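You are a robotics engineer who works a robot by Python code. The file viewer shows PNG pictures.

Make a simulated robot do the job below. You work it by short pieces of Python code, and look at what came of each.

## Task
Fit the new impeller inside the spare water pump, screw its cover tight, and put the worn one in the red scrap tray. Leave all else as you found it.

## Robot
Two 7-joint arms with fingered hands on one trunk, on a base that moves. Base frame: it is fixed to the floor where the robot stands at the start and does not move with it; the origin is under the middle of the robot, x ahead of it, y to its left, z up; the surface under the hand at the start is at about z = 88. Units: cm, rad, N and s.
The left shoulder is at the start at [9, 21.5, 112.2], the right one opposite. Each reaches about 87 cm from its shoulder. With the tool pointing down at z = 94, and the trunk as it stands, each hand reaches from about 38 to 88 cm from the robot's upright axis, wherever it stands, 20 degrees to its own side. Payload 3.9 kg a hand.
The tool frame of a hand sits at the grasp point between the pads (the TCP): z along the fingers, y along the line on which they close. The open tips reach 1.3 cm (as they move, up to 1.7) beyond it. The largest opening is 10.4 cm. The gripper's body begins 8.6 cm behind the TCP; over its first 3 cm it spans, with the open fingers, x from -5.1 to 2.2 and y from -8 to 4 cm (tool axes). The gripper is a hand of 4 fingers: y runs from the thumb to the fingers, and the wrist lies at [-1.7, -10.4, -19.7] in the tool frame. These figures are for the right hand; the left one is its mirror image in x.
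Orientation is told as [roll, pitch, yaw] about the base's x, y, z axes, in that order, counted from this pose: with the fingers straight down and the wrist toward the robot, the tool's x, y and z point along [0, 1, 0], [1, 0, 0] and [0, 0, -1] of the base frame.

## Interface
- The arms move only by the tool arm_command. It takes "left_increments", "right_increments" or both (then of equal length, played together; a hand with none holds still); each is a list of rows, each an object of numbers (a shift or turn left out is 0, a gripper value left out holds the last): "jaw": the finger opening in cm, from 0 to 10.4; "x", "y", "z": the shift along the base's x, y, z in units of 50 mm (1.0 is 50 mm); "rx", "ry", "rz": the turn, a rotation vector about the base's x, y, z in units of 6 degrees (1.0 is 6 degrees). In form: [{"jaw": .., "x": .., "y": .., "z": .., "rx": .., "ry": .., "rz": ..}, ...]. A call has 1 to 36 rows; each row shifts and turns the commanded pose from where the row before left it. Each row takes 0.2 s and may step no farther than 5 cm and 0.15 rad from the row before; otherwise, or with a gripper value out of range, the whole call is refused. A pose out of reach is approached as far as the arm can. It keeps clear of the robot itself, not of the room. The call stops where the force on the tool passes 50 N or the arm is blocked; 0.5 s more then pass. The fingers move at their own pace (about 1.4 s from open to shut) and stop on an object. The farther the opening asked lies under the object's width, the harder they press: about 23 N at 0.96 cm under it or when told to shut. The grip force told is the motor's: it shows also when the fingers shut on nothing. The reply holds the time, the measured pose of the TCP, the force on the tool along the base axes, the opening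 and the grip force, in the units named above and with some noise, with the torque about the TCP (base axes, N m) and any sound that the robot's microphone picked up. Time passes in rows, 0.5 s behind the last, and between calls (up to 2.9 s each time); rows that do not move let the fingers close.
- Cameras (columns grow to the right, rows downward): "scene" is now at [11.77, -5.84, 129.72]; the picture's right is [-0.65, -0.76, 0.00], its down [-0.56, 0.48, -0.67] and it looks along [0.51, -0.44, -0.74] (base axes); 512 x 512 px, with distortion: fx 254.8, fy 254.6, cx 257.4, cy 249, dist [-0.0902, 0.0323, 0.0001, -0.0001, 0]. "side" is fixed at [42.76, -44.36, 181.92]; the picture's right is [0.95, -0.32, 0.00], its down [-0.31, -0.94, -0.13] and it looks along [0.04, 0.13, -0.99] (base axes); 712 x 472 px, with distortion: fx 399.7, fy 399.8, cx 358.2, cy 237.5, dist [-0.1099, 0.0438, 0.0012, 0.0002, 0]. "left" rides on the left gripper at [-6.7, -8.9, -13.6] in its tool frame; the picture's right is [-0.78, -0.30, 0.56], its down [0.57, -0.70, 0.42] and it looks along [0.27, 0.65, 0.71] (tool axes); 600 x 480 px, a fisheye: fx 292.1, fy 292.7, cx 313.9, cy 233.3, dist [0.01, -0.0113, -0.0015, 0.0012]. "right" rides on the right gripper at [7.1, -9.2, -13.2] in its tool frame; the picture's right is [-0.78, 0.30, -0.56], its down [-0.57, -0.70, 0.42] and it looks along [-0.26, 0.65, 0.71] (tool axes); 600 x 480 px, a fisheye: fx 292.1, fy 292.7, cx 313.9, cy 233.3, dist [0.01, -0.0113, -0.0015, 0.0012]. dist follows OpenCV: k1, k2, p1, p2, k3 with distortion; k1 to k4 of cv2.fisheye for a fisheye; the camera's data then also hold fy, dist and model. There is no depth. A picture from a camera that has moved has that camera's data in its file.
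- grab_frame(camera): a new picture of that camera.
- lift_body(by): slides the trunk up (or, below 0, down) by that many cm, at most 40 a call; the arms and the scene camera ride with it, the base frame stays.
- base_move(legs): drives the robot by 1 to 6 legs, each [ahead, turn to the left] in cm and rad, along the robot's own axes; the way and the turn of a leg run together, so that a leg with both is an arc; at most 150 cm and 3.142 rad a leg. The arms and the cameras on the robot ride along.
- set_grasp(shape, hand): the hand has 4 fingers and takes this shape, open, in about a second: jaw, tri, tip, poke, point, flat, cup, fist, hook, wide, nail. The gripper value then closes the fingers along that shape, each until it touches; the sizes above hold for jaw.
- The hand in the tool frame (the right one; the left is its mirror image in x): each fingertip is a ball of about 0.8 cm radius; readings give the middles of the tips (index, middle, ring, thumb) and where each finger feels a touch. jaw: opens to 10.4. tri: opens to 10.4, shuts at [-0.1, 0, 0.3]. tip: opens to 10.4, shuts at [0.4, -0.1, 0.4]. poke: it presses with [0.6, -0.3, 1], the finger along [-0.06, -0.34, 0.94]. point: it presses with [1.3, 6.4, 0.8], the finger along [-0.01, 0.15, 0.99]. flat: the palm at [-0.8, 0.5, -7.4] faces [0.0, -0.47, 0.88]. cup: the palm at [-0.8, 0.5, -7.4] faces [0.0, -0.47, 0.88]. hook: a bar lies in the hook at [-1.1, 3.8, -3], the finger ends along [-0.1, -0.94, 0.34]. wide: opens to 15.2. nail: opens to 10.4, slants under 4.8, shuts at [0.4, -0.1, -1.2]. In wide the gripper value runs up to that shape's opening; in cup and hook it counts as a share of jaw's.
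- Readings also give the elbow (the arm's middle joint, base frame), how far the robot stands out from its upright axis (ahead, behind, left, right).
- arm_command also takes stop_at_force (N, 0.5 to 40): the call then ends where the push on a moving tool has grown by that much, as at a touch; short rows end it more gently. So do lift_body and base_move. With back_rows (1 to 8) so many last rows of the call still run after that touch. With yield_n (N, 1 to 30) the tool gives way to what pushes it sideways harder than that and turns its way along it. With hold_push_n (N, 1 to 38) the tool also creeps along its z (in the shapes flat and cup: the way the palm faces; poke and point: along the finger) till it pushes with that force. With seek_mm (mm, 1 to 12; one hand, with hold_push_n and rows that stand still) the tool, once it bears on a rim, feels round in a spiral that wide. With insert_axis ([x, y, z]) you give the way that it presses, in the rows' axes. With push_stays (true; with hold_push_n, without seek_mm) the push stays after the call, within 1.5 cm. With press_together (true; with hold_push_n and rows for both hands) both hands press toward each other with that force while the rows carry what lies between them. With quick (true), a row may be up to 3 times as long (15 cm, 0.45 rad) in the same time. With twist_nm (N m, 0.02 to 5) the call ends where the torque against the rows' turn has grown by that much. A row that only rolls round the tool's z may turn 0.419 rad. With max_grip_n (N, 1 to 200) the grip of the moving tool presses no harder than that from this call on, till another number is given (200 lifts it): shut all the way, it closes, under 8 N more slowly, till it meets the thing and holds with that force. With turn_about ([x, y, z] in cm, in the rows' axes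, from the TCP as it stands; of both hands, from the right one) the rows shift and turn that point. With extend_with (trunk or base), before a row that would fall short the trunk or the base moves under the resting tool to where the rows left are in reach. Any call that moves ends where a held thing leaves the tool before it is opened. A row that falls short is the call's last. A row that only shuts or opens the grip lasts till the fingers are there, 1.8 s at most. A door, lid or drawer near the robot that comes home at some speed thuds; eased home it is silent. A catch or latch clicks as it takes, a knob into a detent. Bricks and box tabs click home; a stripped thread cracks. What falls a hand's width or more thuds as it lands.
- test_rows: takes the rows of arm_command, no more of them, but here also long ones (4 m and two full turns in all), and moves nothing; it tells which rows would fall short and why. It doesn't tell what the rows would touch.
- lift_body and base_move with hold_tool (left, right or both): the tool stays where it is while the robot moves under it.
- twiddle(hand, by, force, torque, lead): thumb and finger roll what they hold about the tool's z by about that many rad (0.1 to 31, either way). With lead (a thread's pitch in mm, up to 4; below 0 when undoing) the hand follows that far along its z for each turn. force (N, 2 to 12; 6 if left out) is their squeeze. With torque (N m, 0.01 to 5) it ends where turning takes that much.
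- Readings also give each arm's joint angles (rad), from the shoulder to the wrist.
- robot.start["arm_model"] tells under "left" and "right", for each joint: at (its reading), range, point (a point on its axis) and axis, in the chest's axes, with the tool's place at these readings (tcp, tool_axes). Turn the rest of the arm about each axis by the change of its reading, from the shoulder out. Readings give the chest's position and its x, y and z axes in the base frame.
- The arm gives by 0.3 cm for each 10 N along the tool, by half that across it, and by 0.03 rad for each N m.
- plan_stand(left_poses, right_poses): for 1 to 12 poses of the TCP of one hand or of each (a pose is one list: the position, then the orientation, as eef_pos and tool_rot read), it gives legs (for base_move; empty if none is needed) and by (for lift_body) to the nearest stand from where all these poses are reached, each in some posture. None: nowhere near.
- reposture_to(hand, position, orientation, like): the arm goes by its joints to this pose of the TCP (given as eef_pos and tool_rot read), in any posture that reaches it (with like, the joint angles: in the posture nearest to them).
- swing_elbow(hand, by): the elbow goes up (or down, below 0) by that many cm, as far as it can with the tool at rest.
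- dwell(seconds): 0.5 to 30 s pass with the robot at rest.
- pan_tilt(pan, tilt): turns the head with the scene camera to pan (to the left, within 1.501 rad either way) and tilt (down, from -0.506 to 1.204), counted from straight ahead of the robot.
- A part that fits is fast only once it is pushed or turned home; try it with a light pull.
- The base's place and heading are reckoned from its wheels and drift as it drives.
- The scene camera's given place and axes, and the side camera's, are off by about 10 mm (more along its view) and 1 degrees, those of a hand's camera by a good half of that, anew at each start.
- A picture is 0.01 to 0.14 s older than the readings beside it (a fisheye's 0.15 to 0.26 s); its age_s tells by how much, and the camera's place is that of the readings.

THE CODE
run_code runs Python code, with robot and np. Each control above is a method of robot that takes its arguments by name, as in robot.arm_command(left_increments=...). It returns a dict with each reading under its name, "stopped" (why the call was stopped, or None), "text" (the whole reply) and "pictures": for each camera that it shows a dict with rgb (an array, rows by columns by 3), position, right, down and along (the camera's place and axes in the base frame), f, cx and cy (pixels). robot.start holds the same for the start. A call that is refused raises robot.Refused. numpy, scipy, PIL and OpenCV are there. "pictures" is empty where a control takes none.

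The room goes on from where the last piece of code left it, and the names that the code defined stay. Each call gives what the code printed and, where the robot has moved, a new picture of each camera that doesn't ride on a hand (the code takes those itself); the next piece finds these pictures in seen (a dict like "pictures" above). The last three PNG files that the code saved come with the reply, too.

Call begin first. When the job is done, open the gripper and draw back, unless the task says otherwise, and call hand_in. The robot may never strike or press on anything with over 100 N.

Request:
begin()

```text
The code runs in /workdir/runs/start0.
time_s: 0.0
left_eef_pos: [60.23, -6.38, 110.68]
left_tool_rot: [0.0, 0.0, 0.0]
left_ft_force: [0.8, -0.4, -0.7]
left_wrist_torque: [0.0, -0.02, 0.01]
left_width: 10.38
left_grip_force: 0.0
left_shape: jaw
left_fingertips: [[-1.23, 5.85, 0.23], [1.11, 6.02, 0.34], [3.55, 6.1, -0.05], [0.01, -5.97, 0.09]]
left_joint angles: [1.855, 0.641, -1.171, 1.244, -1.834, 1.518, -2.149]
left_elbow: [35.73, 25.46, 122.8]
right_eef_pos: [35.67, -49.14, 110.68]
right_tool_rot: [-0.003, 0.001, 0.001]
right_ft_force: [0.9, 0.4, 0.5]
right_wrist_torque: [-0.03, -0.01, -0.03]
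right_width: 10.36
right_grip_force: 0.1
right_shape: jaw
right_fingertips: [[1.2, 5.93, 0.24], [-1.12, 5.98, 0.35], [-3.48, 5.94, 0.08], [-0.02, -5.99, 0.07]]
right_joint angles: [-0.079, 1.15, 1.051, 2.19, 1.484, -1.974, 0.253]
right_elbow: [7.08, -49.59, 100.33]
trunk travel left (down, up): [-55.0, 39.0]
robot x, y, heading: [0.03, -0.2, -0.001]
stands out: [68.0, 23.5, 32.6, 56.3]
chest position: [0.05, -0.08, 109.7]
chest axes: [[1.0, 0.0, -0.0002], [0.0, 1.0, 0.0002], [0.0002, -0.0002, 1.0]]
head pan, tilt: [-0.71, 0.834]
at 0 s; pictures: scene, side
```

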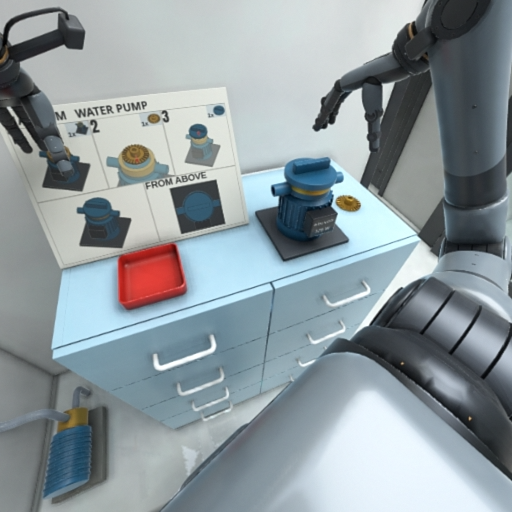

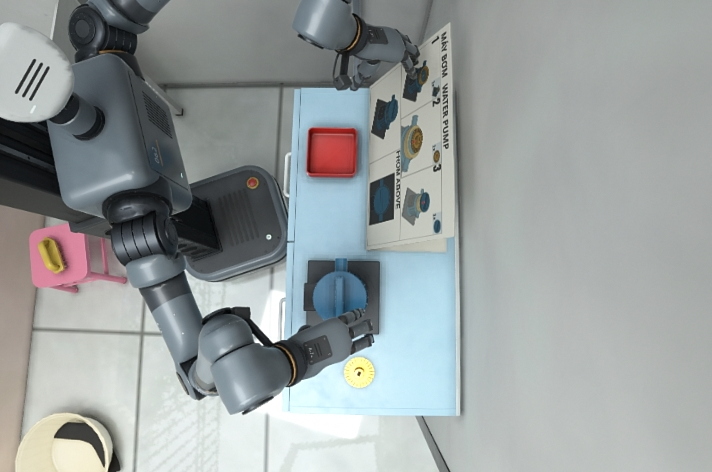

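```python
from PIL import Image
import cv2, json
def save(img,name,crop=None,scale=1):
    im=Image.fromarray(img)
    if crop: im=im.crop(crop)
    if scale!=1: im=im.resize((int(im.width*scale),int(im.height*scale)),Image.LANCZOS)
    im.save(name)
print(robot.start.keys())
for k,v in robot.start.items():
    if k not in('pictures',): print(k, v)
p=robot.start['pictures']
for c in p: print(c,{k:v for k,v in p[c].items() if k!='rgb'})
save(p['scene']['rgb'],'a.png',(0,70,260,280),4)
r=robot.grab_frame(camera='left'); print(r.keys())
save(r['pictures']['left']['rgb'],'l.png',None,1.5)
r=robot.grab_frame(camera='right')
save(r['pictures']['right']['rgb'],'r.png',None,1.5)
```

```text
dict_keys(['stopped', 'text', 'time_s', 'left_eef_pos', 'left_tool_rot', 'left_ft_force', 'left_wrist_torque', 'left_width', 'left_grip_force', 'left_shape', 'left_fingertips', 'left_joint angles', 'left_elbow', 'right_eef_pos', 'right_tool_rot', 'right_ft_force', 'right_wrist_torque', 'right_width', 'right_grip_force', 'right_shape', 'right_fingertips', 'right_joint angles', 'right_elbow', 'trunk travel left (down, up)', 'robot x, y, heading', 'stands out', 'chest position', 'chest axes', 'head pan, tilt', 'pictures', 'arm_model'])
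stopped None
text time_s: 0.0
left_eef_pos: [60.23, -6.38, 110.68]
left_tool_rot: [0.0, 0.0, 0.0]
left_ft_force: [0.8, -0.4, -0.7]
left_wrist_torque: [0.0, -0.02, 0.01]
left_width: 10.38
left_grip_force: 0.0
left_shape: jaw
left_fingertips: [[-1.23, 5.85, 0.23], [1.11, 6.02, 0.34], [3.55, 6.1, -0.05], [0.01, -5.97, 0.09]]
left_joint angles: [1.855, 0.641, -1.171, 1.244, -1.834, 1.518, -2.149]
left_elbow: [35.73, 25.46, 122.8]
right_eef_pos: [35.67, -49.14, 110.68]
right_tool_rot: [-0.003, 0.001, 0.001]
right_ft_force: [0.9, 0.4, 0.5]
right_wrist_torque: [-0.03, -0.01, -0.03]
right_width: 10.36
right_grip_force: 0.1
right_shape: jaw
right_fingertips: [[1.2, 5.93, 0.24], [-1.12, 5.98, 0.35], [-3.48, 5.94, 0.08], [-0.02, -5.99, 0.07]]
right_joint angles: [-0.079, 1.15, 1.051, 2.19, 1.484, -1.974, 0.253]
right_elbow: [7.08, -49.59, 100.33]
trunk travel left (down, up): [-55.0, 39.0]
robot x, y, heading: [0.03, -0.2, -0.001]
stands out: [68.0, 23.5, 32.6, 56.3]
chest position: [0.05, -0.08, 109.7]
chest axes: [[1.0, 0.0, -0.0002], [0.0, 1.0, 0.0002], [0.0002, -0.0002, 1.0]]
head pan, tilt: [-0.71, 0.834]
time_s 0.0
left_eef_pos [60.23, -6.38, 110.68]
left_tool_rot [0.0, 0.0, 0.0]
left_ft_force [0.8, -0.4, -0.7]
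left_wrist_torque [0.0, -0.02, 0.01]
left_width 10.38
left_grip_force 0.0
left_shape jaw
left_fingertips [[-1.23, 5.85, 0.23], [1.11, 6.02, 0.34], [3.55, 6.1, -0.05], [0.01, -5.97, 0.09]]
left_joint angles [1.855, 0.641, -1.171, 1.244, -1.834, 1.518, -2.149]
left_elbow [35.73, 25.46, 122.8]
right_eef_pos [35.67, -49.14, 110.68]
right_tool_rot [-0.003, 0.001, 0.001]
right_ft_force [0.9, 0.4, 0.5]
right_wrist_torque [-0.03, -0.01, -0.03]
right_width 10.36
right_grip_force 0.1
right_shape jaw
right_fingertips [[1.2, 5.93, 0.24], [-1.12, 5.98, 0.35], [-3.48, 5.94, 0.08], [-0.02, -5.99, 0.07]]
right_joint angles [-0.079, 1.15, 1.051, 2.19, 1.484, -1.974, 0.253]
right_elbow [7.08, -49.59, 100.33]
trunk travel left (down, up) [-55.0, 39.0]
robot x, y, heading [0.03, -0.2, -0.001]
stands out [68.0, 23.5, 32.6, 56.3]
chest position [0.05, -0.08, 109.7]
chest axes [[1.0, 0.0, -0.0002], [0.0, 1.0, 0.0002], [0.0002, -0.0002, 1.0]]
head pan, tilt [-0.71, 0.834]
arm_model {'left': {'at': [1.85528, 0.64141, -1.17164, 1.24459, -1.83434, 1.51791, -2.1478], 'range': [[-1.15192, 2.96706], [-0.40143, 2.56563], [-2.56563, 2.56563], [0.03491, 2.51327], [-2.86234, 2.86234], [-2.00713, 2.00713], [-3.00197, 3.00197]], 'point': [[6.98, 15.37, 0.01], [8.95, 21.55, 2.52], [16.8, 23.64, 5.57], [35.66, 25.66, 13.23], [43.13, 18.14, 17.17], [49.83, -4.62, 20.69], [53.14, -4.62, 16.29]], 'axis': [[0.0, -0.9554, -0.2954], [-0.2808, -0.2835, 0.9169], [-0.9044, -0.2417, -0.3517], [0.3836, -0.0995, -0.9181], [-0.4669, 0.8369, -0.2858], [0.6693, 0.5456, 0.5043], [-0.6018, 0.0001, 0.7986]], 'slides': [False, False, False, False, False, False, False], 'tcp': [60.27, -6.3, 1.03], 'tool_axes': [[0.0, 1.0, -0.0001], [1.0, 0.0, 0.0], [0.0, -0.0001, -1.0]]}, 'right': {'at': [-0.07871, 1.14965, 1.05069, 2.19039, 1.48266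, -1.97362, 0.25377], 'range': [[-1.15192, 2.96706], [-0.40143, 2.56563], [-2.56563, 2.56563], [0.03491, 2.51327], [-2.86234, 2.86234], [-2.00713, 2.00713], [-3.00197, 3.00197]], 'point': [[6.98, -15.34, 0.01], [6.82, -22.28, 0.02], [6.37, -30.2, -3.51], [6.95, -49.75, -9.5], [12.95, -50.08, 0.08], [25.2, -50.68, 20.69], [28.51, -50.68, 16.29]], 'axis': [[0.0, -0.9553, 0.2957], [-0.9969, 0.0233, 0.075], [-0.0519, -0.9121, -0.4066], [-0.8358, -0.1832, 0.5176], [0.4751, 0.2311, 0.849], [0.2006, -0.9679, 0.1512], [0.6019, -0.0001, -0.7986]], 'slides': [False, False, False, False, False, False, False], 'tcp': [35.64, -49.0, 1.03], 'tool_axes': [[0.0, 1.0, -0.0001], [1.0, 0.0, 0.0001], [0.0001, -0.0001, -1.0]]}}
scene {'position': array([ 11.77,  -5.84, 129.72]), 'right': array([-0.6526, -0.7577,  0.    ]), 'down': array([-0.5618,  0.4839, -0.671 ]), 'along': array([ 0.5084, -0.4379, -0.7415]), 'f': 254.8, 'cx': 257.4, 'cy': 249.0, 'fy': 254.6, 'dist': array([-0.0902,  0.0323,  0.0001, -0.0001,  0.    ]), 'model': 'radial', 'age_s': 0.018}
right {'position': array([ 26.49, -41.96, 123.96]), 'right': array([ 0.2967, -0.7759,  0.5568]), 'down': array([-0.7009, -0.5729, -0.4249]), 'along': array([ 0.6487, -0.2641, -0.7137]), 'f': 292.1, 'cx': 313.9, 'cy': 233.3, 'fy': 292.7, 'dist': array([ 0.01  , -0.0113, -0.0015,  0.0012]), 'model': 'fisheye', 'age_s': 0.224}
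left {'position': array([ 51.44, -13.02, 124.27]), 'right': array([-0.2966, -0.775 , -0.558 ]), 'down': array([-0.7011,  0.5734, -0.4239]), 'along': array([ 0.6485,  0.2656, -0.7134]), 'f': 292.1, 'cx': 313.9, 'cy': 233.3, 'fy': 292.7, 'dist': array([ 0.01  , -0.0113, -0.0015,  0.0012]), 'model': 'fisheye', 'age_s': 0.167}
side {'position': array([ 42.76, -44.36, 181.92]), 'right': array([ 0.9487, -0.3162,  0.    ]), 'down': array([-0.3134, -0.9402, -0.1332]), 'along': array([ 0.0421,  0.1264, -0.9911]), 'f': 399.7, 'cx': 358.2, 'cy': 237.5, 'fy': 399.8, 'dist': array([-0.1099,  0.0438,  0.0012,  0.0002,  0.    ]), 'model': 'radial', 'age_s': 0.066}
dict_keys(['stopped', 'text', 'taken', 'pictures'])
at 0 s; pictures: a.png, l.png, r.png
```

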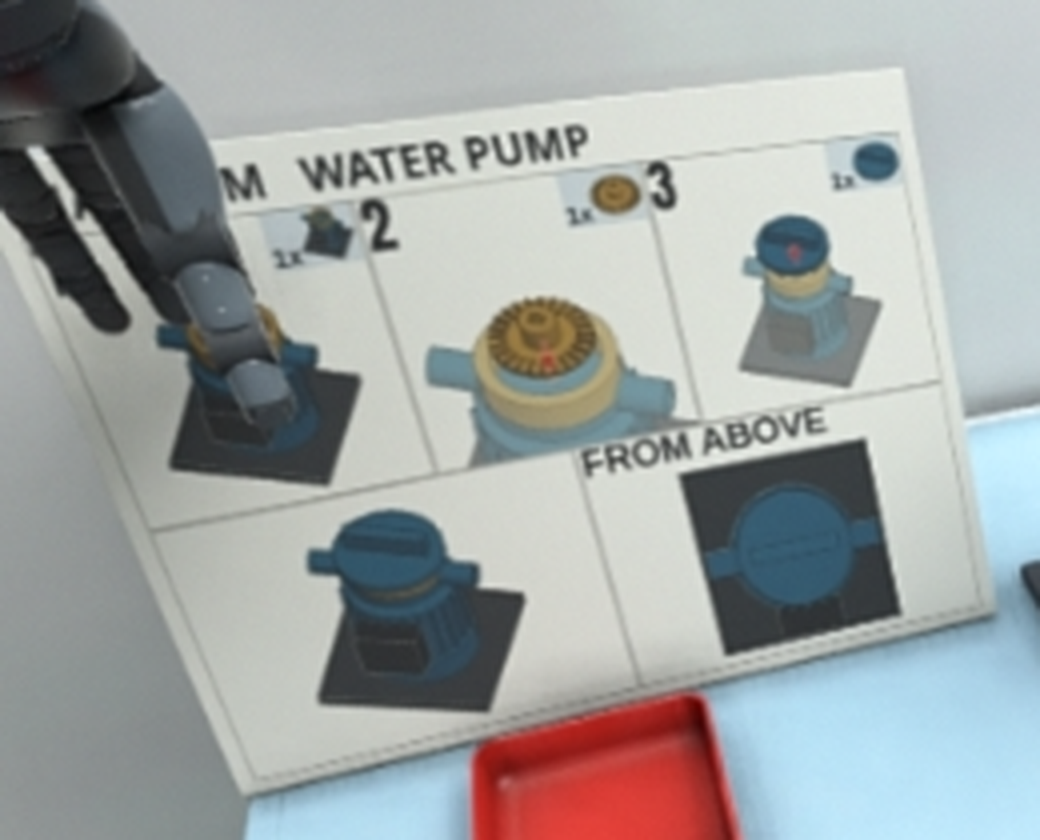

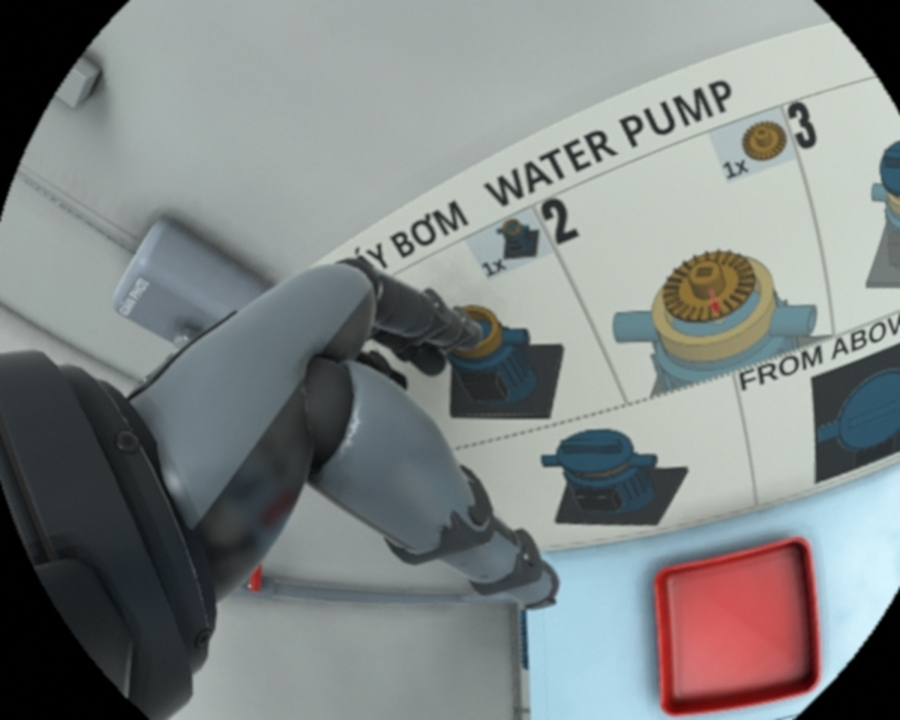

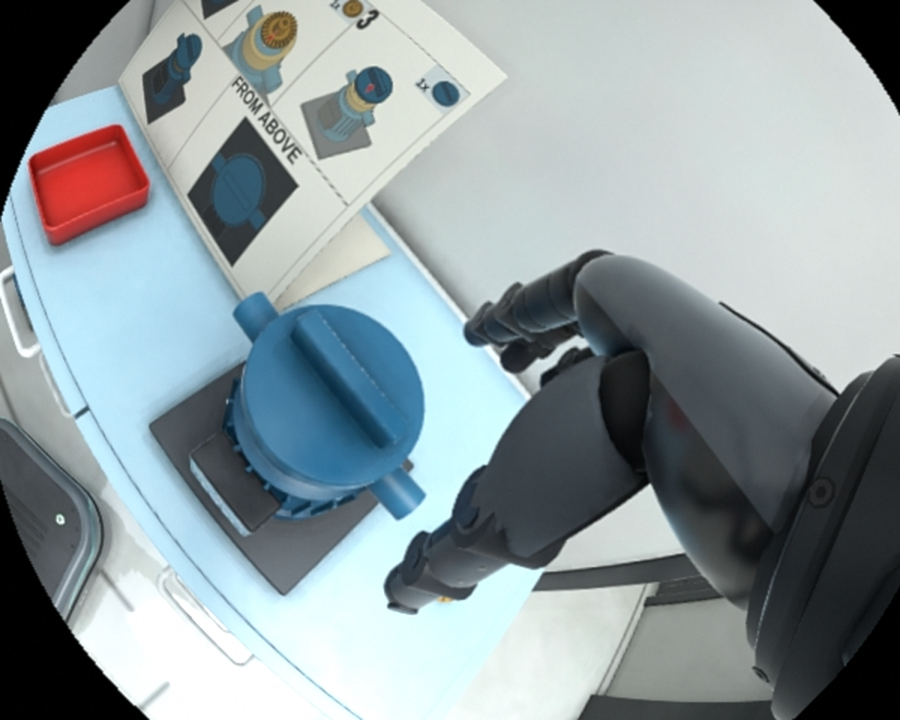

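```python
from scipy.spatial.transform import Rotation as Rot
def Kof(c): return np.array([[c['f'],0,c['cx']],[0,c.get('fy',c['f']),c['cy']],[0,0,1.]])
def Rof(c): return np.array([c['right'],c['down'],c['along']],float).T
def ray(c,u,v):
    pt=np.array([[[u,v]]],float)
    if c['model']=='fisheye':
        xd=(u-c['cx'])/c['f']; yd=(v-c['cy'])/c['fy']; td=np.hypot(xd,yd); k=c['dist']; t=td
        for _ in range(20):
            t=td/(1+k[0]*t**2+k[1]*t**4+k[2]*t**6+k[3]*t**8)
        d=np.array([np.sin(t)*xd/max(td,1e-9),np.sin(t)*yd/max(td,1e-9),np.cos(t)])
    else:
        n=cv2.undistortPointsIter(pt,Kof(c),np.array(c['dist']),None,None,(3,50,1e-9))[0,0]
        d=np.array([n[0],n[1],1.])
    d=Rof(c)@d
    return np.array(c['position'],float), d/np.linalg.norm(d)
def proj(c,P):
    P=np.atleast_2d(np.array(P,float)); q=(P-np.array(c['position']))@Rof(c)
    if c['model']=='fisheye':
        r=np.hypot(q[:,0],q[:,1]); t=np.arctan2(r,q[:,2]); k=c['dist']
        td=t*(1+k[0]*t**2+k[1]*t**4+k[2]*t**6+k[3]*t**8)
        return np.stack([c['cx']+c['f']*td*q[:,0]/np.maximum(r,1e-9),c['cy']+c['fy']*td*q[:,1]/np.maximum(r,1e-9)],1)
    return cv2.projectPoints(q,np.zeros(3),np.zeros(3),Kof(c),np.array(c['dist']))[0][:,0]
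def onz(c,u,v,z):
    o,d=ray(c,u,v); return o+d*(z-o[2])/d[2]
def tri(obs):
    A=np.zeros((3,3));b=np.zeros(3);L=[]
    for c,u,v in obs:
        o,d=ray(c,u,v); M=np.eye(3)-np.outer(d,d); A+=M;b+=M@o;L.append((o,M))
    P=np.linalg.solve(A,b)
    return P,[round(float(np.linalg.norm(M@(P-o))),2) for o,M in L]
def grab(cam): return robot.grab_frame(camera=cam)['pictures'][cam]
np.set_printoptions(precision=2,suppress=True)
from PIL import ImageDraw
def zoom(c,name,crop,scale,pts=None,step=20,gamma=None):
    a=c['rgb']
    if gamma: a=(255*(a/255.)**gamma).astype(np.uint8)
    im=Image.fromarray(a).crop(crop); im=im.resize((int(im.width*scale),int(im.height*scale)),Image.BICUBIC)
    d=ImageDraw.Draw(im)
    for u in range((crop[0]//step+1)*step,crop[2],step):
        x=(u+.5-crop[0])*scale; d.line([x,0,x,8],fill=(255,0,255)); d.text((x+2,8),str(u),fill=(255,0,255))
    for v in range((crop[1]//step+1)*step,crop[3],step):
        y=(v+.5-crop[1])*scale; d.line([0,y,8,y],fill=(255,0,255)); d.text((10,y-5),str(v),fill=(255,0,255))
    if pts is not None:
        for u,v in proj(c,pts):
            x=(u+.5-crop[0])*scale;y=(v+.5-crop[1])*scale; d.ellipse([x-1.5,y-1.5,x+1.5,y+1.5],fill=(0,255,0))
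    im.save(name)
S0=p['scene'];D0=p['side'];R0=p['right'];L0=p['left']
zoom(S0,'a.png',(240,140,390,280),7)
zoom(D0,'b.png',(280,240,420,410),6)
zoom(R0,'c.png',(90,180,310,420),4.5)
```

```text
at 0 s; pictures: a.png, b.png, c.png
```

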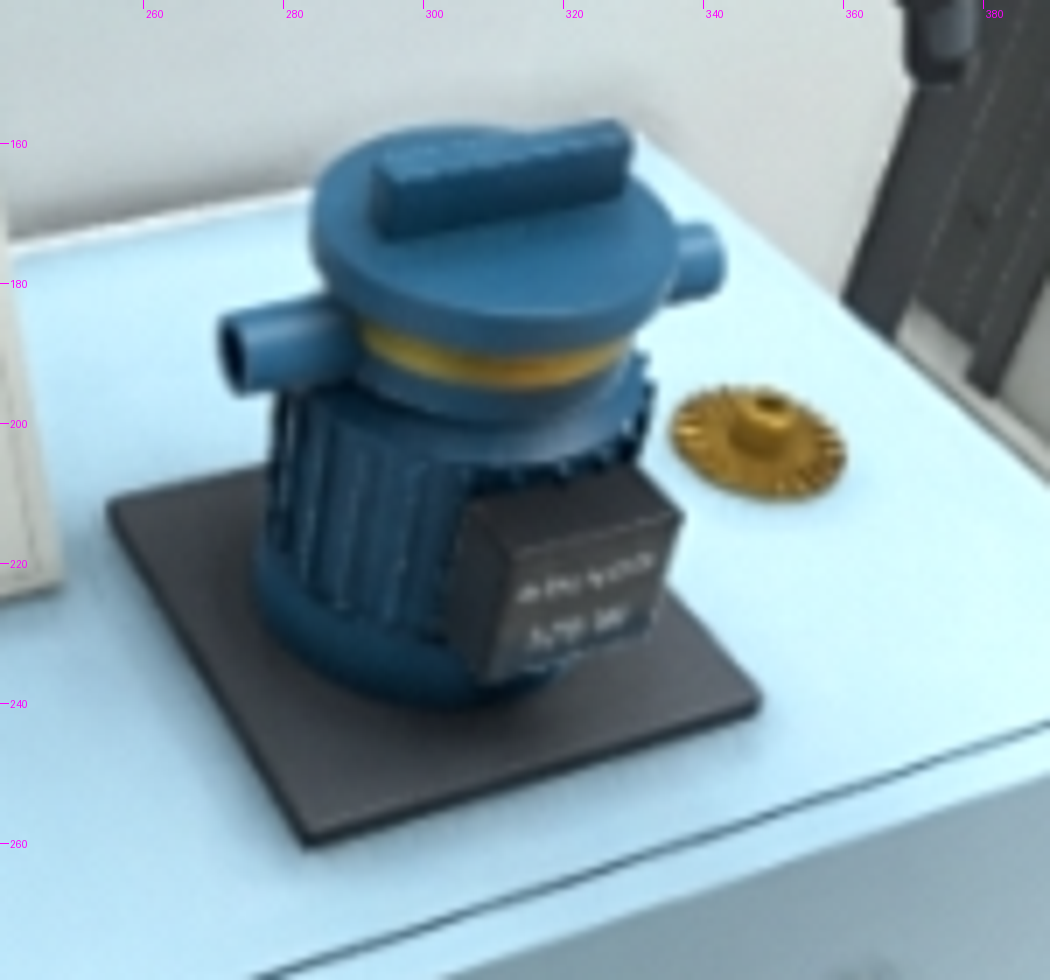

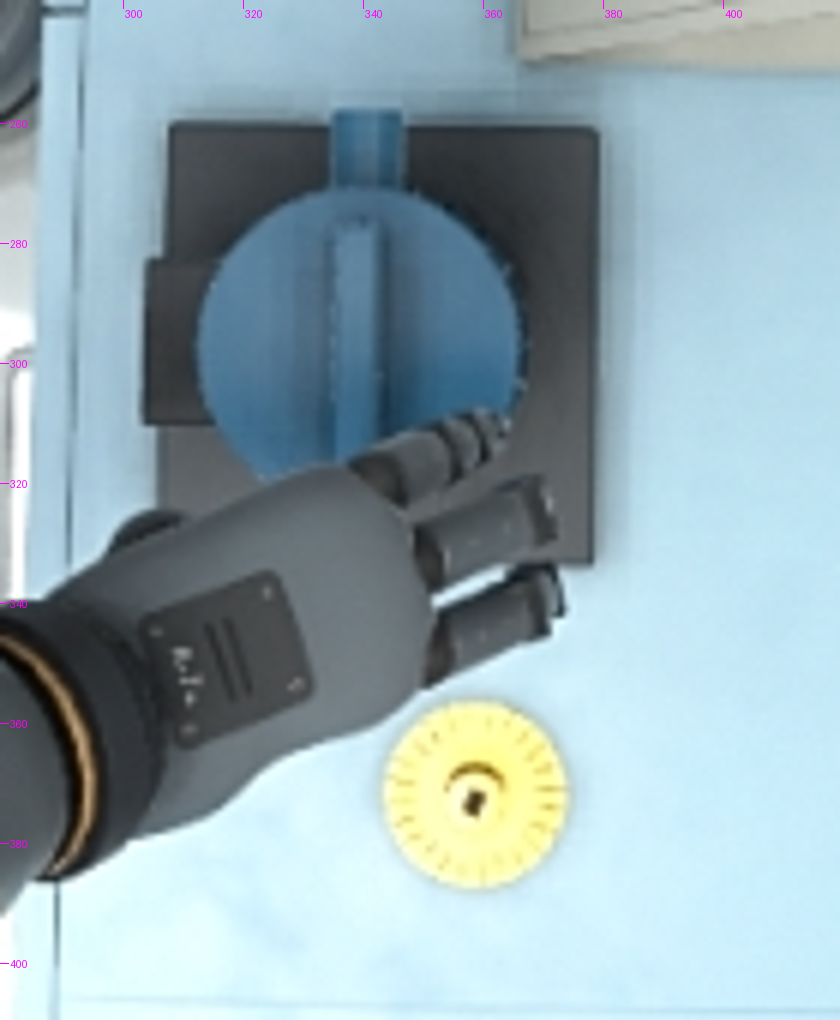

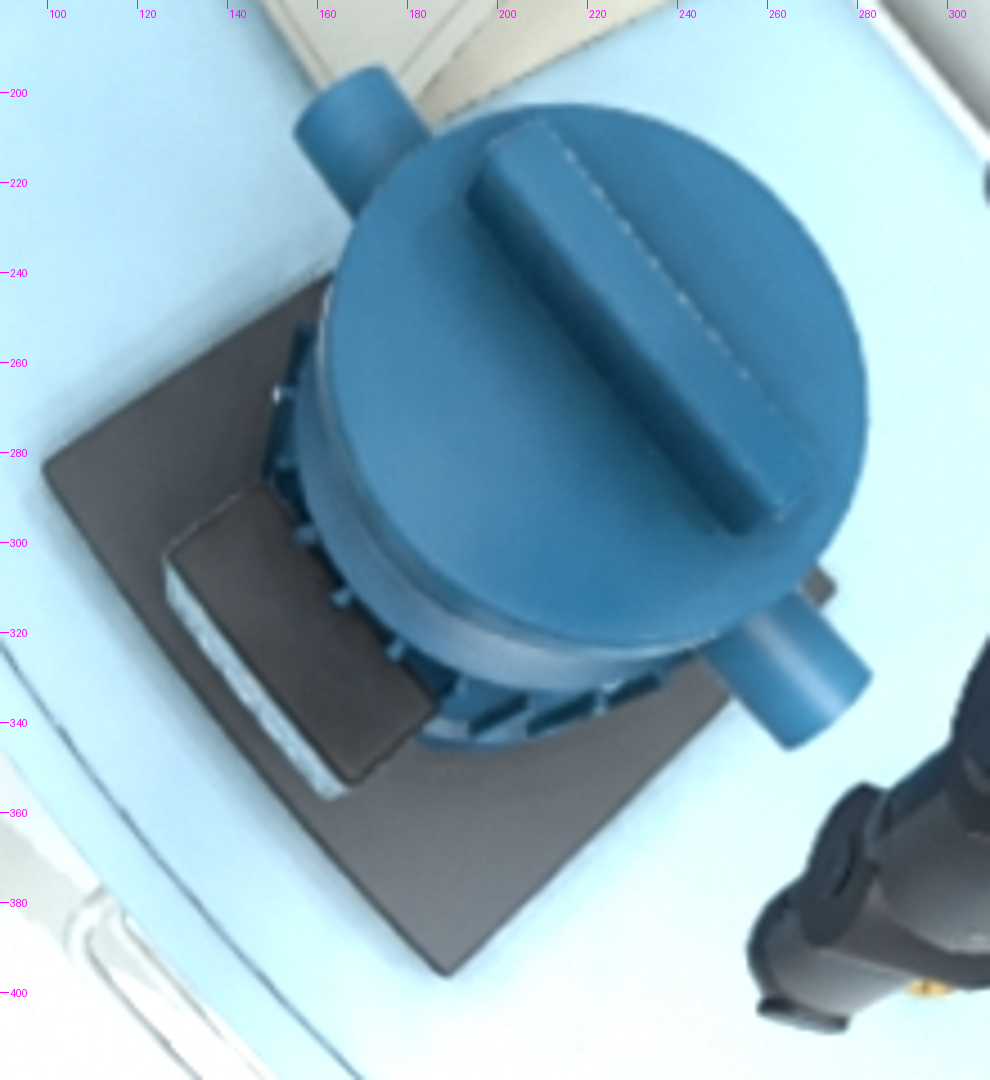

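```python
def z2(crop,s,x,y): return (crop[0]+x/s-.5,crop[1]+y/s-.5)
a=lambda x,y:(S0,*z2((240,140),7,x,y)); b=lambda x,y:(D0,*z2((280,240),6,x,y)); c=lambda x,y:(R0,*z2((90,180),4.5,x,y))
print('plate front-left',tri([a(305,838),b(169,123),c(44,467)]))
print('plate back-left',tri([a(107,505),b(598,128)]))
print('plate front-right',tri([a(761,697),c(446,975)]))
print('plate back-right',tri([b(594,565),c(836,588)]))
print('bar left top',tri([a(384,165),b(357,222),c(515,135)]))
print('bar right top',tri([a(622,130),c(797,490)]))
print('imp hub',tri([a(770,402),b(474,801)]))
print('imp ctr',tri([a(759,445),b(476,795)]))
for u,v in [(308,128),(358,128),(357,178),(306,178),(331,153),(295,88),(284,411),(459,414),(368,248),(452,238),(451,22),(370,88)]:
    print((u,v),onz(D0,u,v,88))
print(np.linalg.norm(onz(D0,*b(384,795)[1:],88.5)-onz(D0,*b(569,795)[1:],88.5)))
print(np.linalg.norm(onz(D0,*b(197,345)[1:],103)-onz(D0,*b(522,345)[1:],103)))
```

```text
plate front-left (array([ 33.71, -33.14,  87.81]), [0.98, 0.53, 0.9])
plate back-left (array([ 50.1 , -38.77,  87.99]), [0.6, 0.6])
plate front-right (array([ 28.04, -48.4 ,  88.46]), [0.88, 0.88])
plate back-right (array([ 44.19, -55.3 ,  85.68]), [0.09, 0.09])
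bar left top (array([ 40.06, -40.15, 104.8 ]), [0.76, 0.39, 0.82])
bar right top (array([ 37.26, -47.09, 104.84]), [0.71, 0.71])
imp hub (array([ 37.47, -61.63,  88.89]), [0.59, 0.59])
imp ctr (array([ 37.48, -61.86,  86.69]), [0.59, 0.59])
(308, 128) [43.59 -2.34 88.  ]
(358, 128) [55.38 -6.33 88.  ]
(357, 178) [ 51.08 -18.47  88.  ]
(306, 178) [ 39.33 -14.52  88.  ]
(331, 153) [ 47.03 -10.41  88.  ]
(295, 88) [43.63  9.15 88.  ]
(284, 411) [ 17.98 -64.98  88.  ]
(459, 414) [ 55.77 -78.39  88.  ]
(368, 248) [ 48.15 -35.49  88.  ]
(452, 238) [ 67.93 -39.56  88.  ]
(451, 22) [88.45 14.71 88.  ]
(370, 88) [61.7   3.01 88.  ]
7.034043665176175
10.614433806378756
at 0 s; pictures: none, as the robot has not moved
```

```python
RZ0=np.array([[0,1,0],[1,0,0],[0,0,-1.]]).T
def Rt(rpy): return Rot.from_euler('xyz',rpy).as_matrix()@RZ0
ST={'r':robot.start}
def upd(r): ST['r']=r; return r
def pose(h,r=None):
    r=r or ST['r']; return np.array(r[h+'_eef_pos'],float),np.array(r[h+'_tool_rot'],float)
def brief(h='right',r=None):
    r=r or ST['r']
    print(h,'pos',r[h+'_eef_pos'],'rot',r[h+'_tool_rot'],'F',r[h+'_ft_force'],'T',r[h+'_wrist_torque'],'w',r[h+'_width'],'g',r[h+'_grip_force'],'stop',r['stopped'])
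def mkrows(p0,r0,p1,r1,step=2.5,rstep=0.1,jaw=None,n=None):
    dp=np.array(p1,float)-p0
    rv=(Rot.from_euler('xyz',r1)*Rot.from_euler('xyz',r0).inv()).as_rotvec()
    if n is None: n=max(1,int(np.ceil(np.linalg.norm(dp)/step)),int(np.ceil(np.linalg.norm(rv)/rstep)))
    d=dp/n/5; w=np.degrees(rv)/n/6
    row=dict(x=float(d[0]),y=float(d[1]),z=float(d[2]),rx=float(w[0]),ry=float(w[1]),rz=float(w[2]))
    if jaw is not None: row['jaw']=float(jaw)
    return [dict(row) for _ in range(n)]
def go(h,p1=None,r1=None,step=2.5,rstep=0.1,jaw=None,quiet=False,**kw):
    p0,r0=pose(h)
    if p1 is None:p1=p0
    if r1 is None:r1=r0
    rows=mkrows(p0,r0,p1,r1,step,rstep,jaw)
    while rows:
        r=upd(robot.arm_command(**{h+'_increments':rows[:36]},**kw)); rows=rows[36:]
        if r['stopped']: break
    if not quiet or r['stopped']: brief(h)
    return r
def test(h,*wps):
    p0,r0=pose(h); rows=[]
    for p1,r1 in wps:
        rows+=mkrows(p0,r0,p1,r1,n=1); p0,r0=np.array(p1,float),np.array(r1,float)
    r=robot.test_rows(**{h+'_increments':rows}); print(r['text']); return r
r=upd(robot.lift_body(by=14)); print(r['text'])
R1=grab('right'); save(R1['rgb'],'r.png',None,1.5)
```

```text
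time_s: 2.3
left_eef_pos: [60.25, -6.38, 124.67]
left_tool_rot: [0.0, 0.002, 0.0]
left_ft_force: [-0.2, 0.2, -0.1]
left_wrist_torque: [-0.01, -0.01, -0.02]
left_width: 10.38
left_grip_force: 0.0
left_shape: jaw
left_fingertips: [[-1.23, 5.85, 0.23], [1.11, 6.02, 0.34], [3.55, 6.1, -0.05], [0.01, -5.97, 0.09]]
left_joint angles: [1.857, 0.641, -1.171, 1.243, -1.834, 1.518, -2.149]
left_elbow: [35.51, 25.76, 136.78]
right_eef_pos: [35.83, -49.09, 124.65]
right_tool_rot: [-0.003, 0.002, 0.001]
right_ft_force: [0.4, 0.6, 0.0]
right_wrist_torque: [0.05, 0.0, 0.0]
right_width: 10.36
right_grip_force: 0.0
right_shape: jaw
right_fingertips: [[1.2, 5.93, 0.24], [-1.12, 5.98, 0.35], [-3.55, 6.02, 0.04], [-0.02, -5.99, 0.07]]
right_joint angles: [-0.079, 1.15, 1.051, 2.19, 1.482, -1.976, 0.253]
right_elbow: [7.1, -49.67, 114.05]
trunk travel left (down, up): [-69.0, 25.0]
robot x, y, heading: [0.03, -0.2, -0.001]
stands out: [68.1, 23.5, 32.5, 56.3]
chest position: [-0.01, 0.05, 123.67]
chest axes: [[1.0, 0.0, -0.0006], [0.0, 1.0, 0.0004], [0.0006, -0.0004, 1.0]]
head pan, tilt: [-0.71, 0.834]
at 2 s; pictures: scene, side, r.png
```

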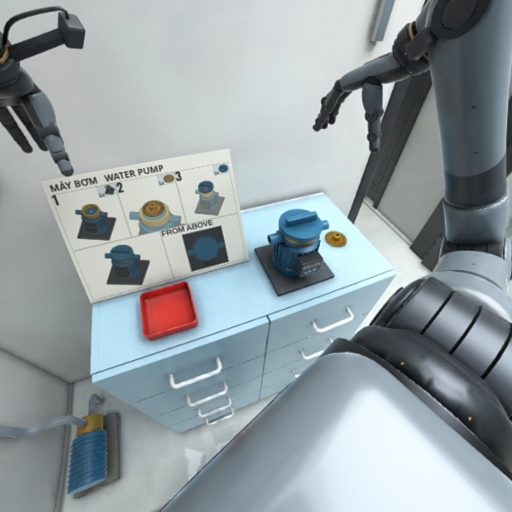

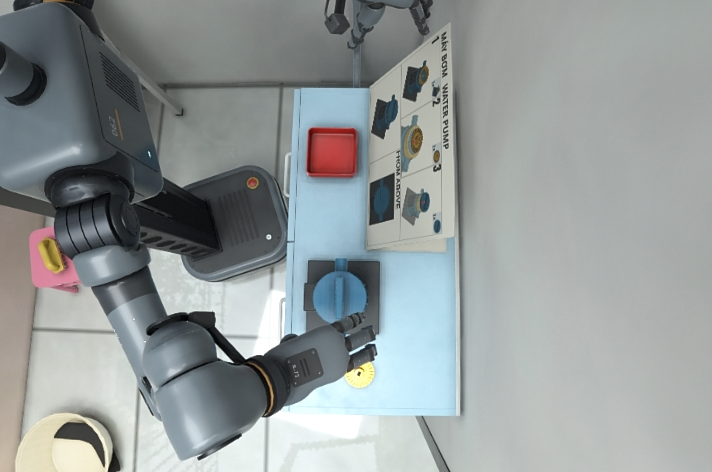

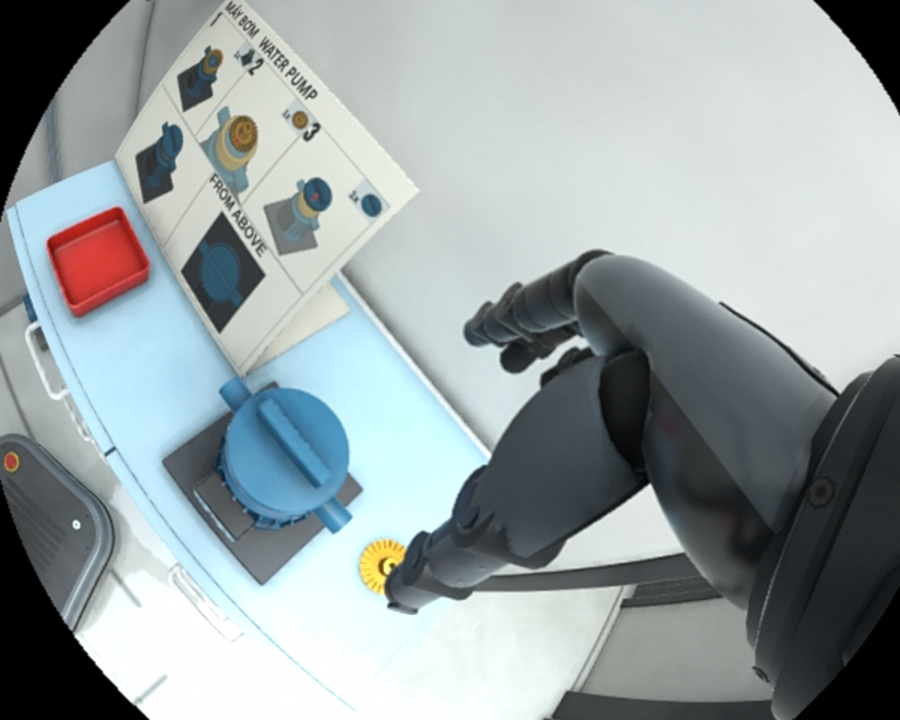

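```python
print(robot.start['arm_model']['right']['range'])
P=[38.6,-43.6,104.5]
for yaw in [-2.4,-2.0,-1.6,-1.2,-0.8,-0.33,0,0.4,0.8,1.2,1.6,2.0]:
    print('yaw',yaw,end=' : '); test('right',([38.6,-43.6,112],[0,0,-0.33]),(P,[0,0,-0.33]),(P,[0,0,yaw]))
```

```text
[[-1.15192, 2.96706], [-0.40143, 2.56563], [-2.56563, 2.56563], [0.03491, 2.51327], [-2.86234, 2.86234], [-2.00713, 2.00713], [-3.00197, 3.00197]]
yaw -2.4 : right hand would fall short: row 3 (row 3: joint 6, 7 at its end (1 is at the shoulder); short by 0.2 cm and 0.105 rad; another posture of the arm reaches the last pose; with extend_with the robot looks for a place from which the rows are in reach)
right fingertips at the last pose, as now bent (base frame): [[34.9, -48.4, 104.3], [33.3, -46.8, 104.2], [31.6, -45.0, 104.6], [42.9, -39.5, 104.5]]
yaw -2.0 : every row is in reach
right fingertips at the last pose, as now bent (base frame): [[37.1, -49.4, 104.3], [34.9, -48.5, 104.2], [32.7, -47.5, 104.6], [40.9, -38.1, 104.5]]
yaw -1.6 : every row is in reach
right fingertips at the last pose, as now bent (base frame): [[39.5, -49.5, 104.3], [37.2, -49.5, 104.2], [34.8, -49.4, 104.6], [38.6, -37.5, 104.5]]
yaw -1.2 : every row is in reach
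right fingertips at the last pose, as now bent (base frame): [[41.7, -48.6, 104.3], [39.6, -49.5, 104.2], [37.3, -50.4, 104.6], [36.3, -37.9, 104.5]]
yaw -0.8 : every row is in reach
right fingertips at the last pose, as now bent (base frame): [[43.4, -46.9, 104.3], [41.8, -48.6, 104.2], [40.1, -50.3, 104.6], [34.3, -39.2, 104.5]]
yaw -0.33 : every row is in reach
right fingertips at the last pose, as now bent (base frame): [[44.4, -44.3, 104.3], [43.7, -46.5, 104.2], [43.0, -48.8, 104.6], [32.8, -41.6, 104.5]]
yaw 0 : every row is in reach
right fingertips at the last pose, as now bent (base frame): [[44.3, -42.3, 104.3], [44.4, -44.6, 104.2], [44.4, -47.0, 104.6], [32.4, -43.5, 104.5]]
yaw 0.4 : every row is in reach
right fingertips at the last pose, as now bent (base frame): [[43.4, -40.1, 104.3], [44.4, -42.2, 104.2], [45.3, -44.4, 104.6], [32.9, -45.9, 104.5]]
yaw 0.8 : every row is in reach
right fingertips at the last pose, as now bent (base frame): [[41.7, -38.5, 104.3], [43.4, -40.0, 104.2], [45.1, -41.7, 104.6], [34.2, -47.8, 104.5]]
yaw 1.2 : every row is in reach
right fingertips at the last pose, as now bent (base frame): [[39.5, -37.6, 104.3], [41.6, -38.3, 104.2], [43.9, -39.2, 104.6], [36.3, -49.1, 104.5]]
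yaw 1.6 : every row is in reach
right fingertips at the last pose, as now bent (base frame): [[37.1, -37.7, 104.3], [39.4, -37.5, 104.2], [41.8, -37.4, 104.6], [38.6, -49.5, 104.5]]
yaw 2.0 : every row is in reach
right fingertips at the last pose, as now bent (base frame): [[34.9, -38.7, 104.3], [36.9, -37.6, 104.2], [39.1, -36.6, 104.6], [40.9, -49.0, 104.5]]
at 2 s; pictures: scene, side
```

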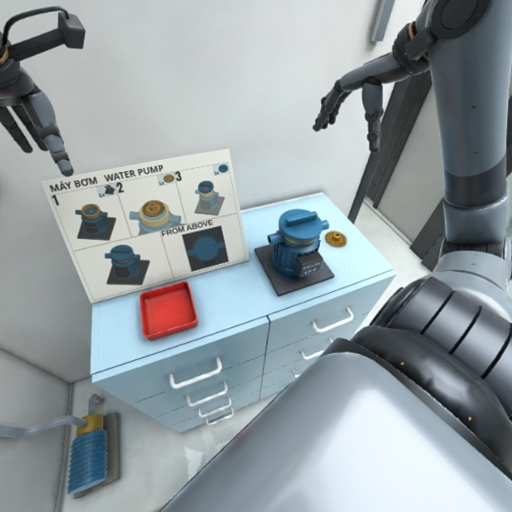

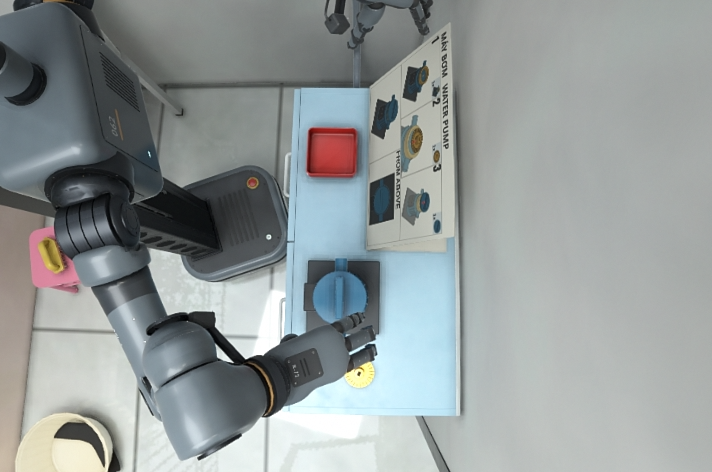

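```python
print('sheet top right',tri([(S0,224,87),(D0,454,238),(R0,508/1.5,76/1.5)]))
V={}
def view(name,h='right'):
    upd(robot.dwell(seconds=0.5)); c=grab(h); c['tcp']=pose(h); V[name]=c; return c
view('v0')
go('right',[38.6,-45,113],[0,0,-0.33]); view('v1')
go('right',[38.6,-45,113],[0,0,-1.5]); view('v2')
go('right',[41,-45,113],[0,0,1.0]); view('v3')
for n in ['v1','v2','v3']: save(V[n]['rgb'],n+'.png',None,1.5)
```

```text
sheet top right (array([ 61.66, -40.21, 113.77]), [0.67, 0.83, 0.5])
right pos [38.62, -44.93, 112.92] rot [0.0, 0.003, -0.334] F [-0.9, 0.5, -0.9] T [-0.02, 0.0, -0.01] w 10.38 g 0.1 stop None
right pos [38.71, -45.07, 112.95] rot [0.003, -0.004, -1.501] F [-0.4, 0.2, -1.2] T [0.03, 0.06, -0.01] w 10.38 g 0.0 stop None
right pos [40.81, -45.08, 112.86] rot [0.002, 0.0, 0.996] F [0.2, -0.2, -0.9] T [0.0, -0.01, -0.01] w 10.38 g 0.0 stop None
at 14 s; pictures: scene, side, v1.png, v2.png, v3.png
```

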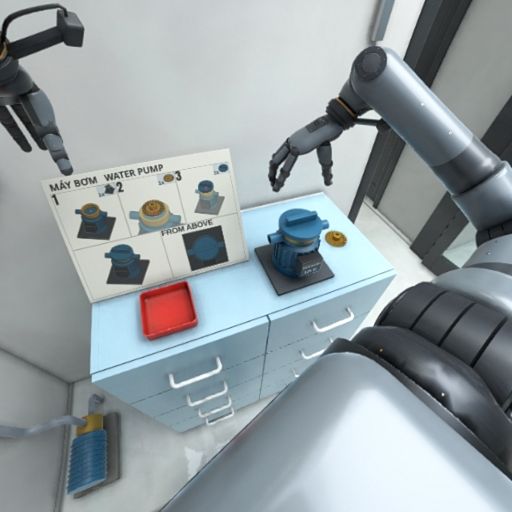

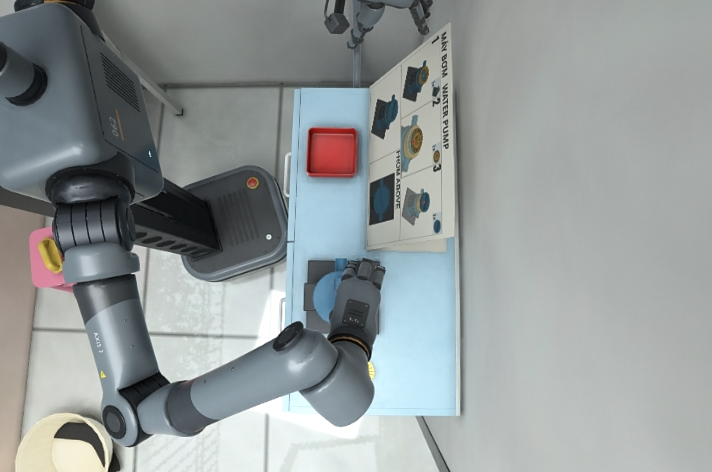

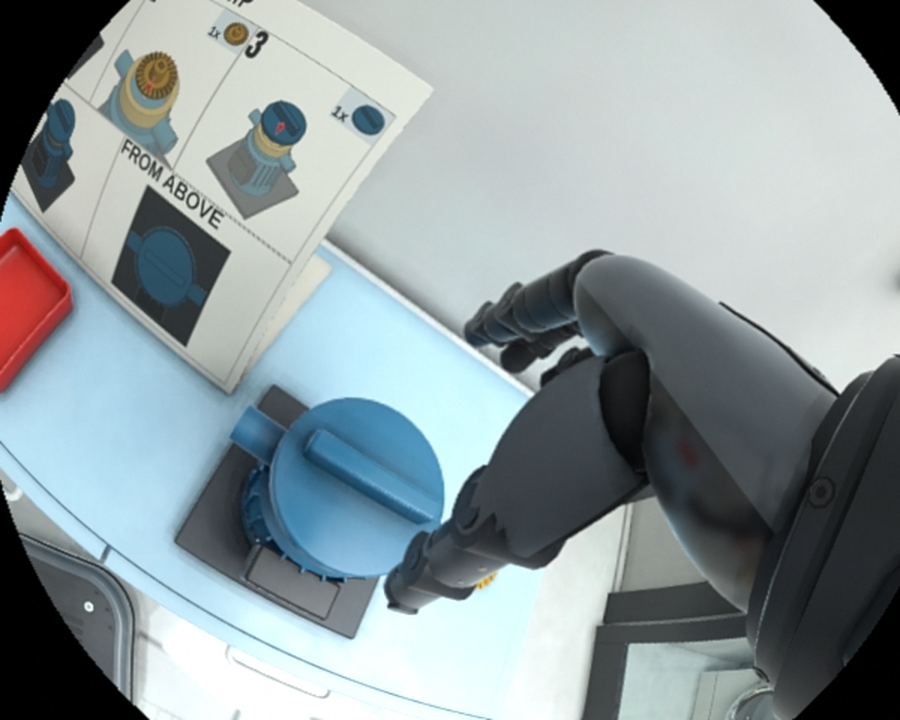

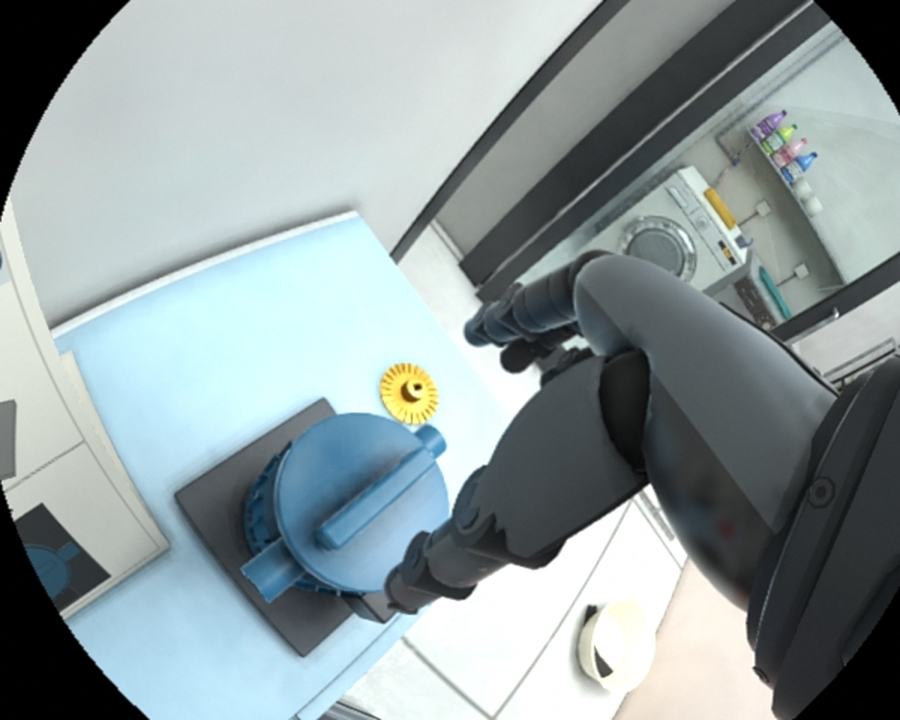

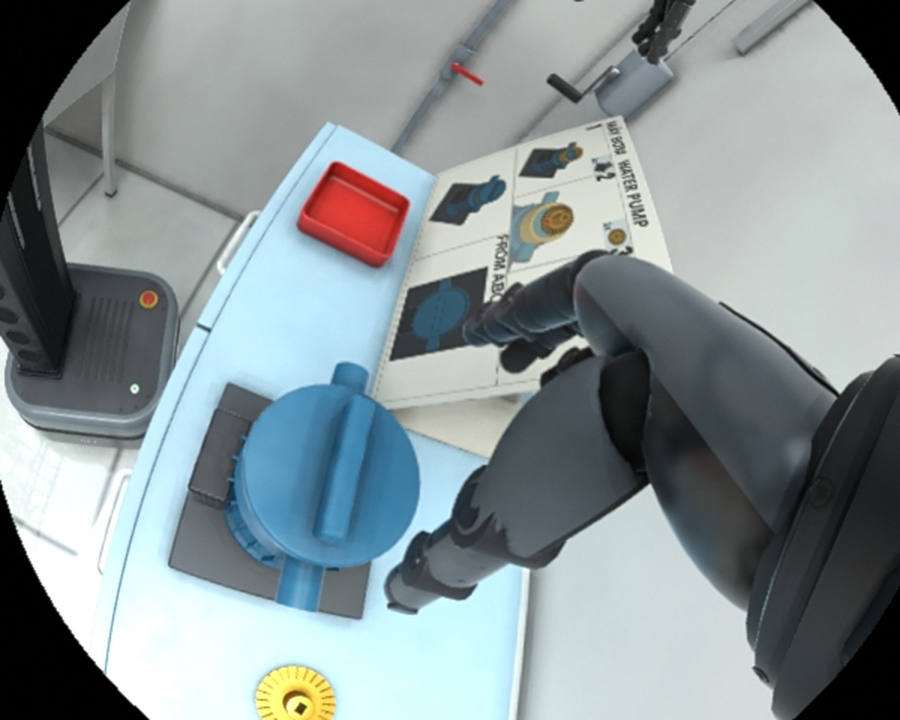

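```python
go('right',[44,-62,110],[0,0,0.3]); 
go('right',[45,-64,99],[0,0,0.3]); view('v4')
go('right',[41,-66,97],[0,0,-0.5]); view('v5')
for n in ['v4','v5']: save(V[n]['rgb'],n+'.png',None,1.5)
```

```text
right pos [44.01, -61.94, 110.09] rot [0.004, -0.003, 0.304] F [0.6, 0.3, 0.4] T [0.0, 0.0, -0.03] w 10.38 g 0.0 stop None
right pos [44.97, -64.1, 98.86] rot [0.001, 0.007, 0.298] F [0.3, -0.5, -0.3] T [-0.01, 0.0, -0.05] w 10.38 g 0.0 stop None
right pos [40.98, -65.89, 97.01] rot [0.001, -0.005, -0.502] F [0.2, 0.1, -0.2] T [-0.03, -0.02, 0.0] w 10.38 g 0.0 stop None
at 21 s; pictures: scene, side, v4.png, v5.png
```

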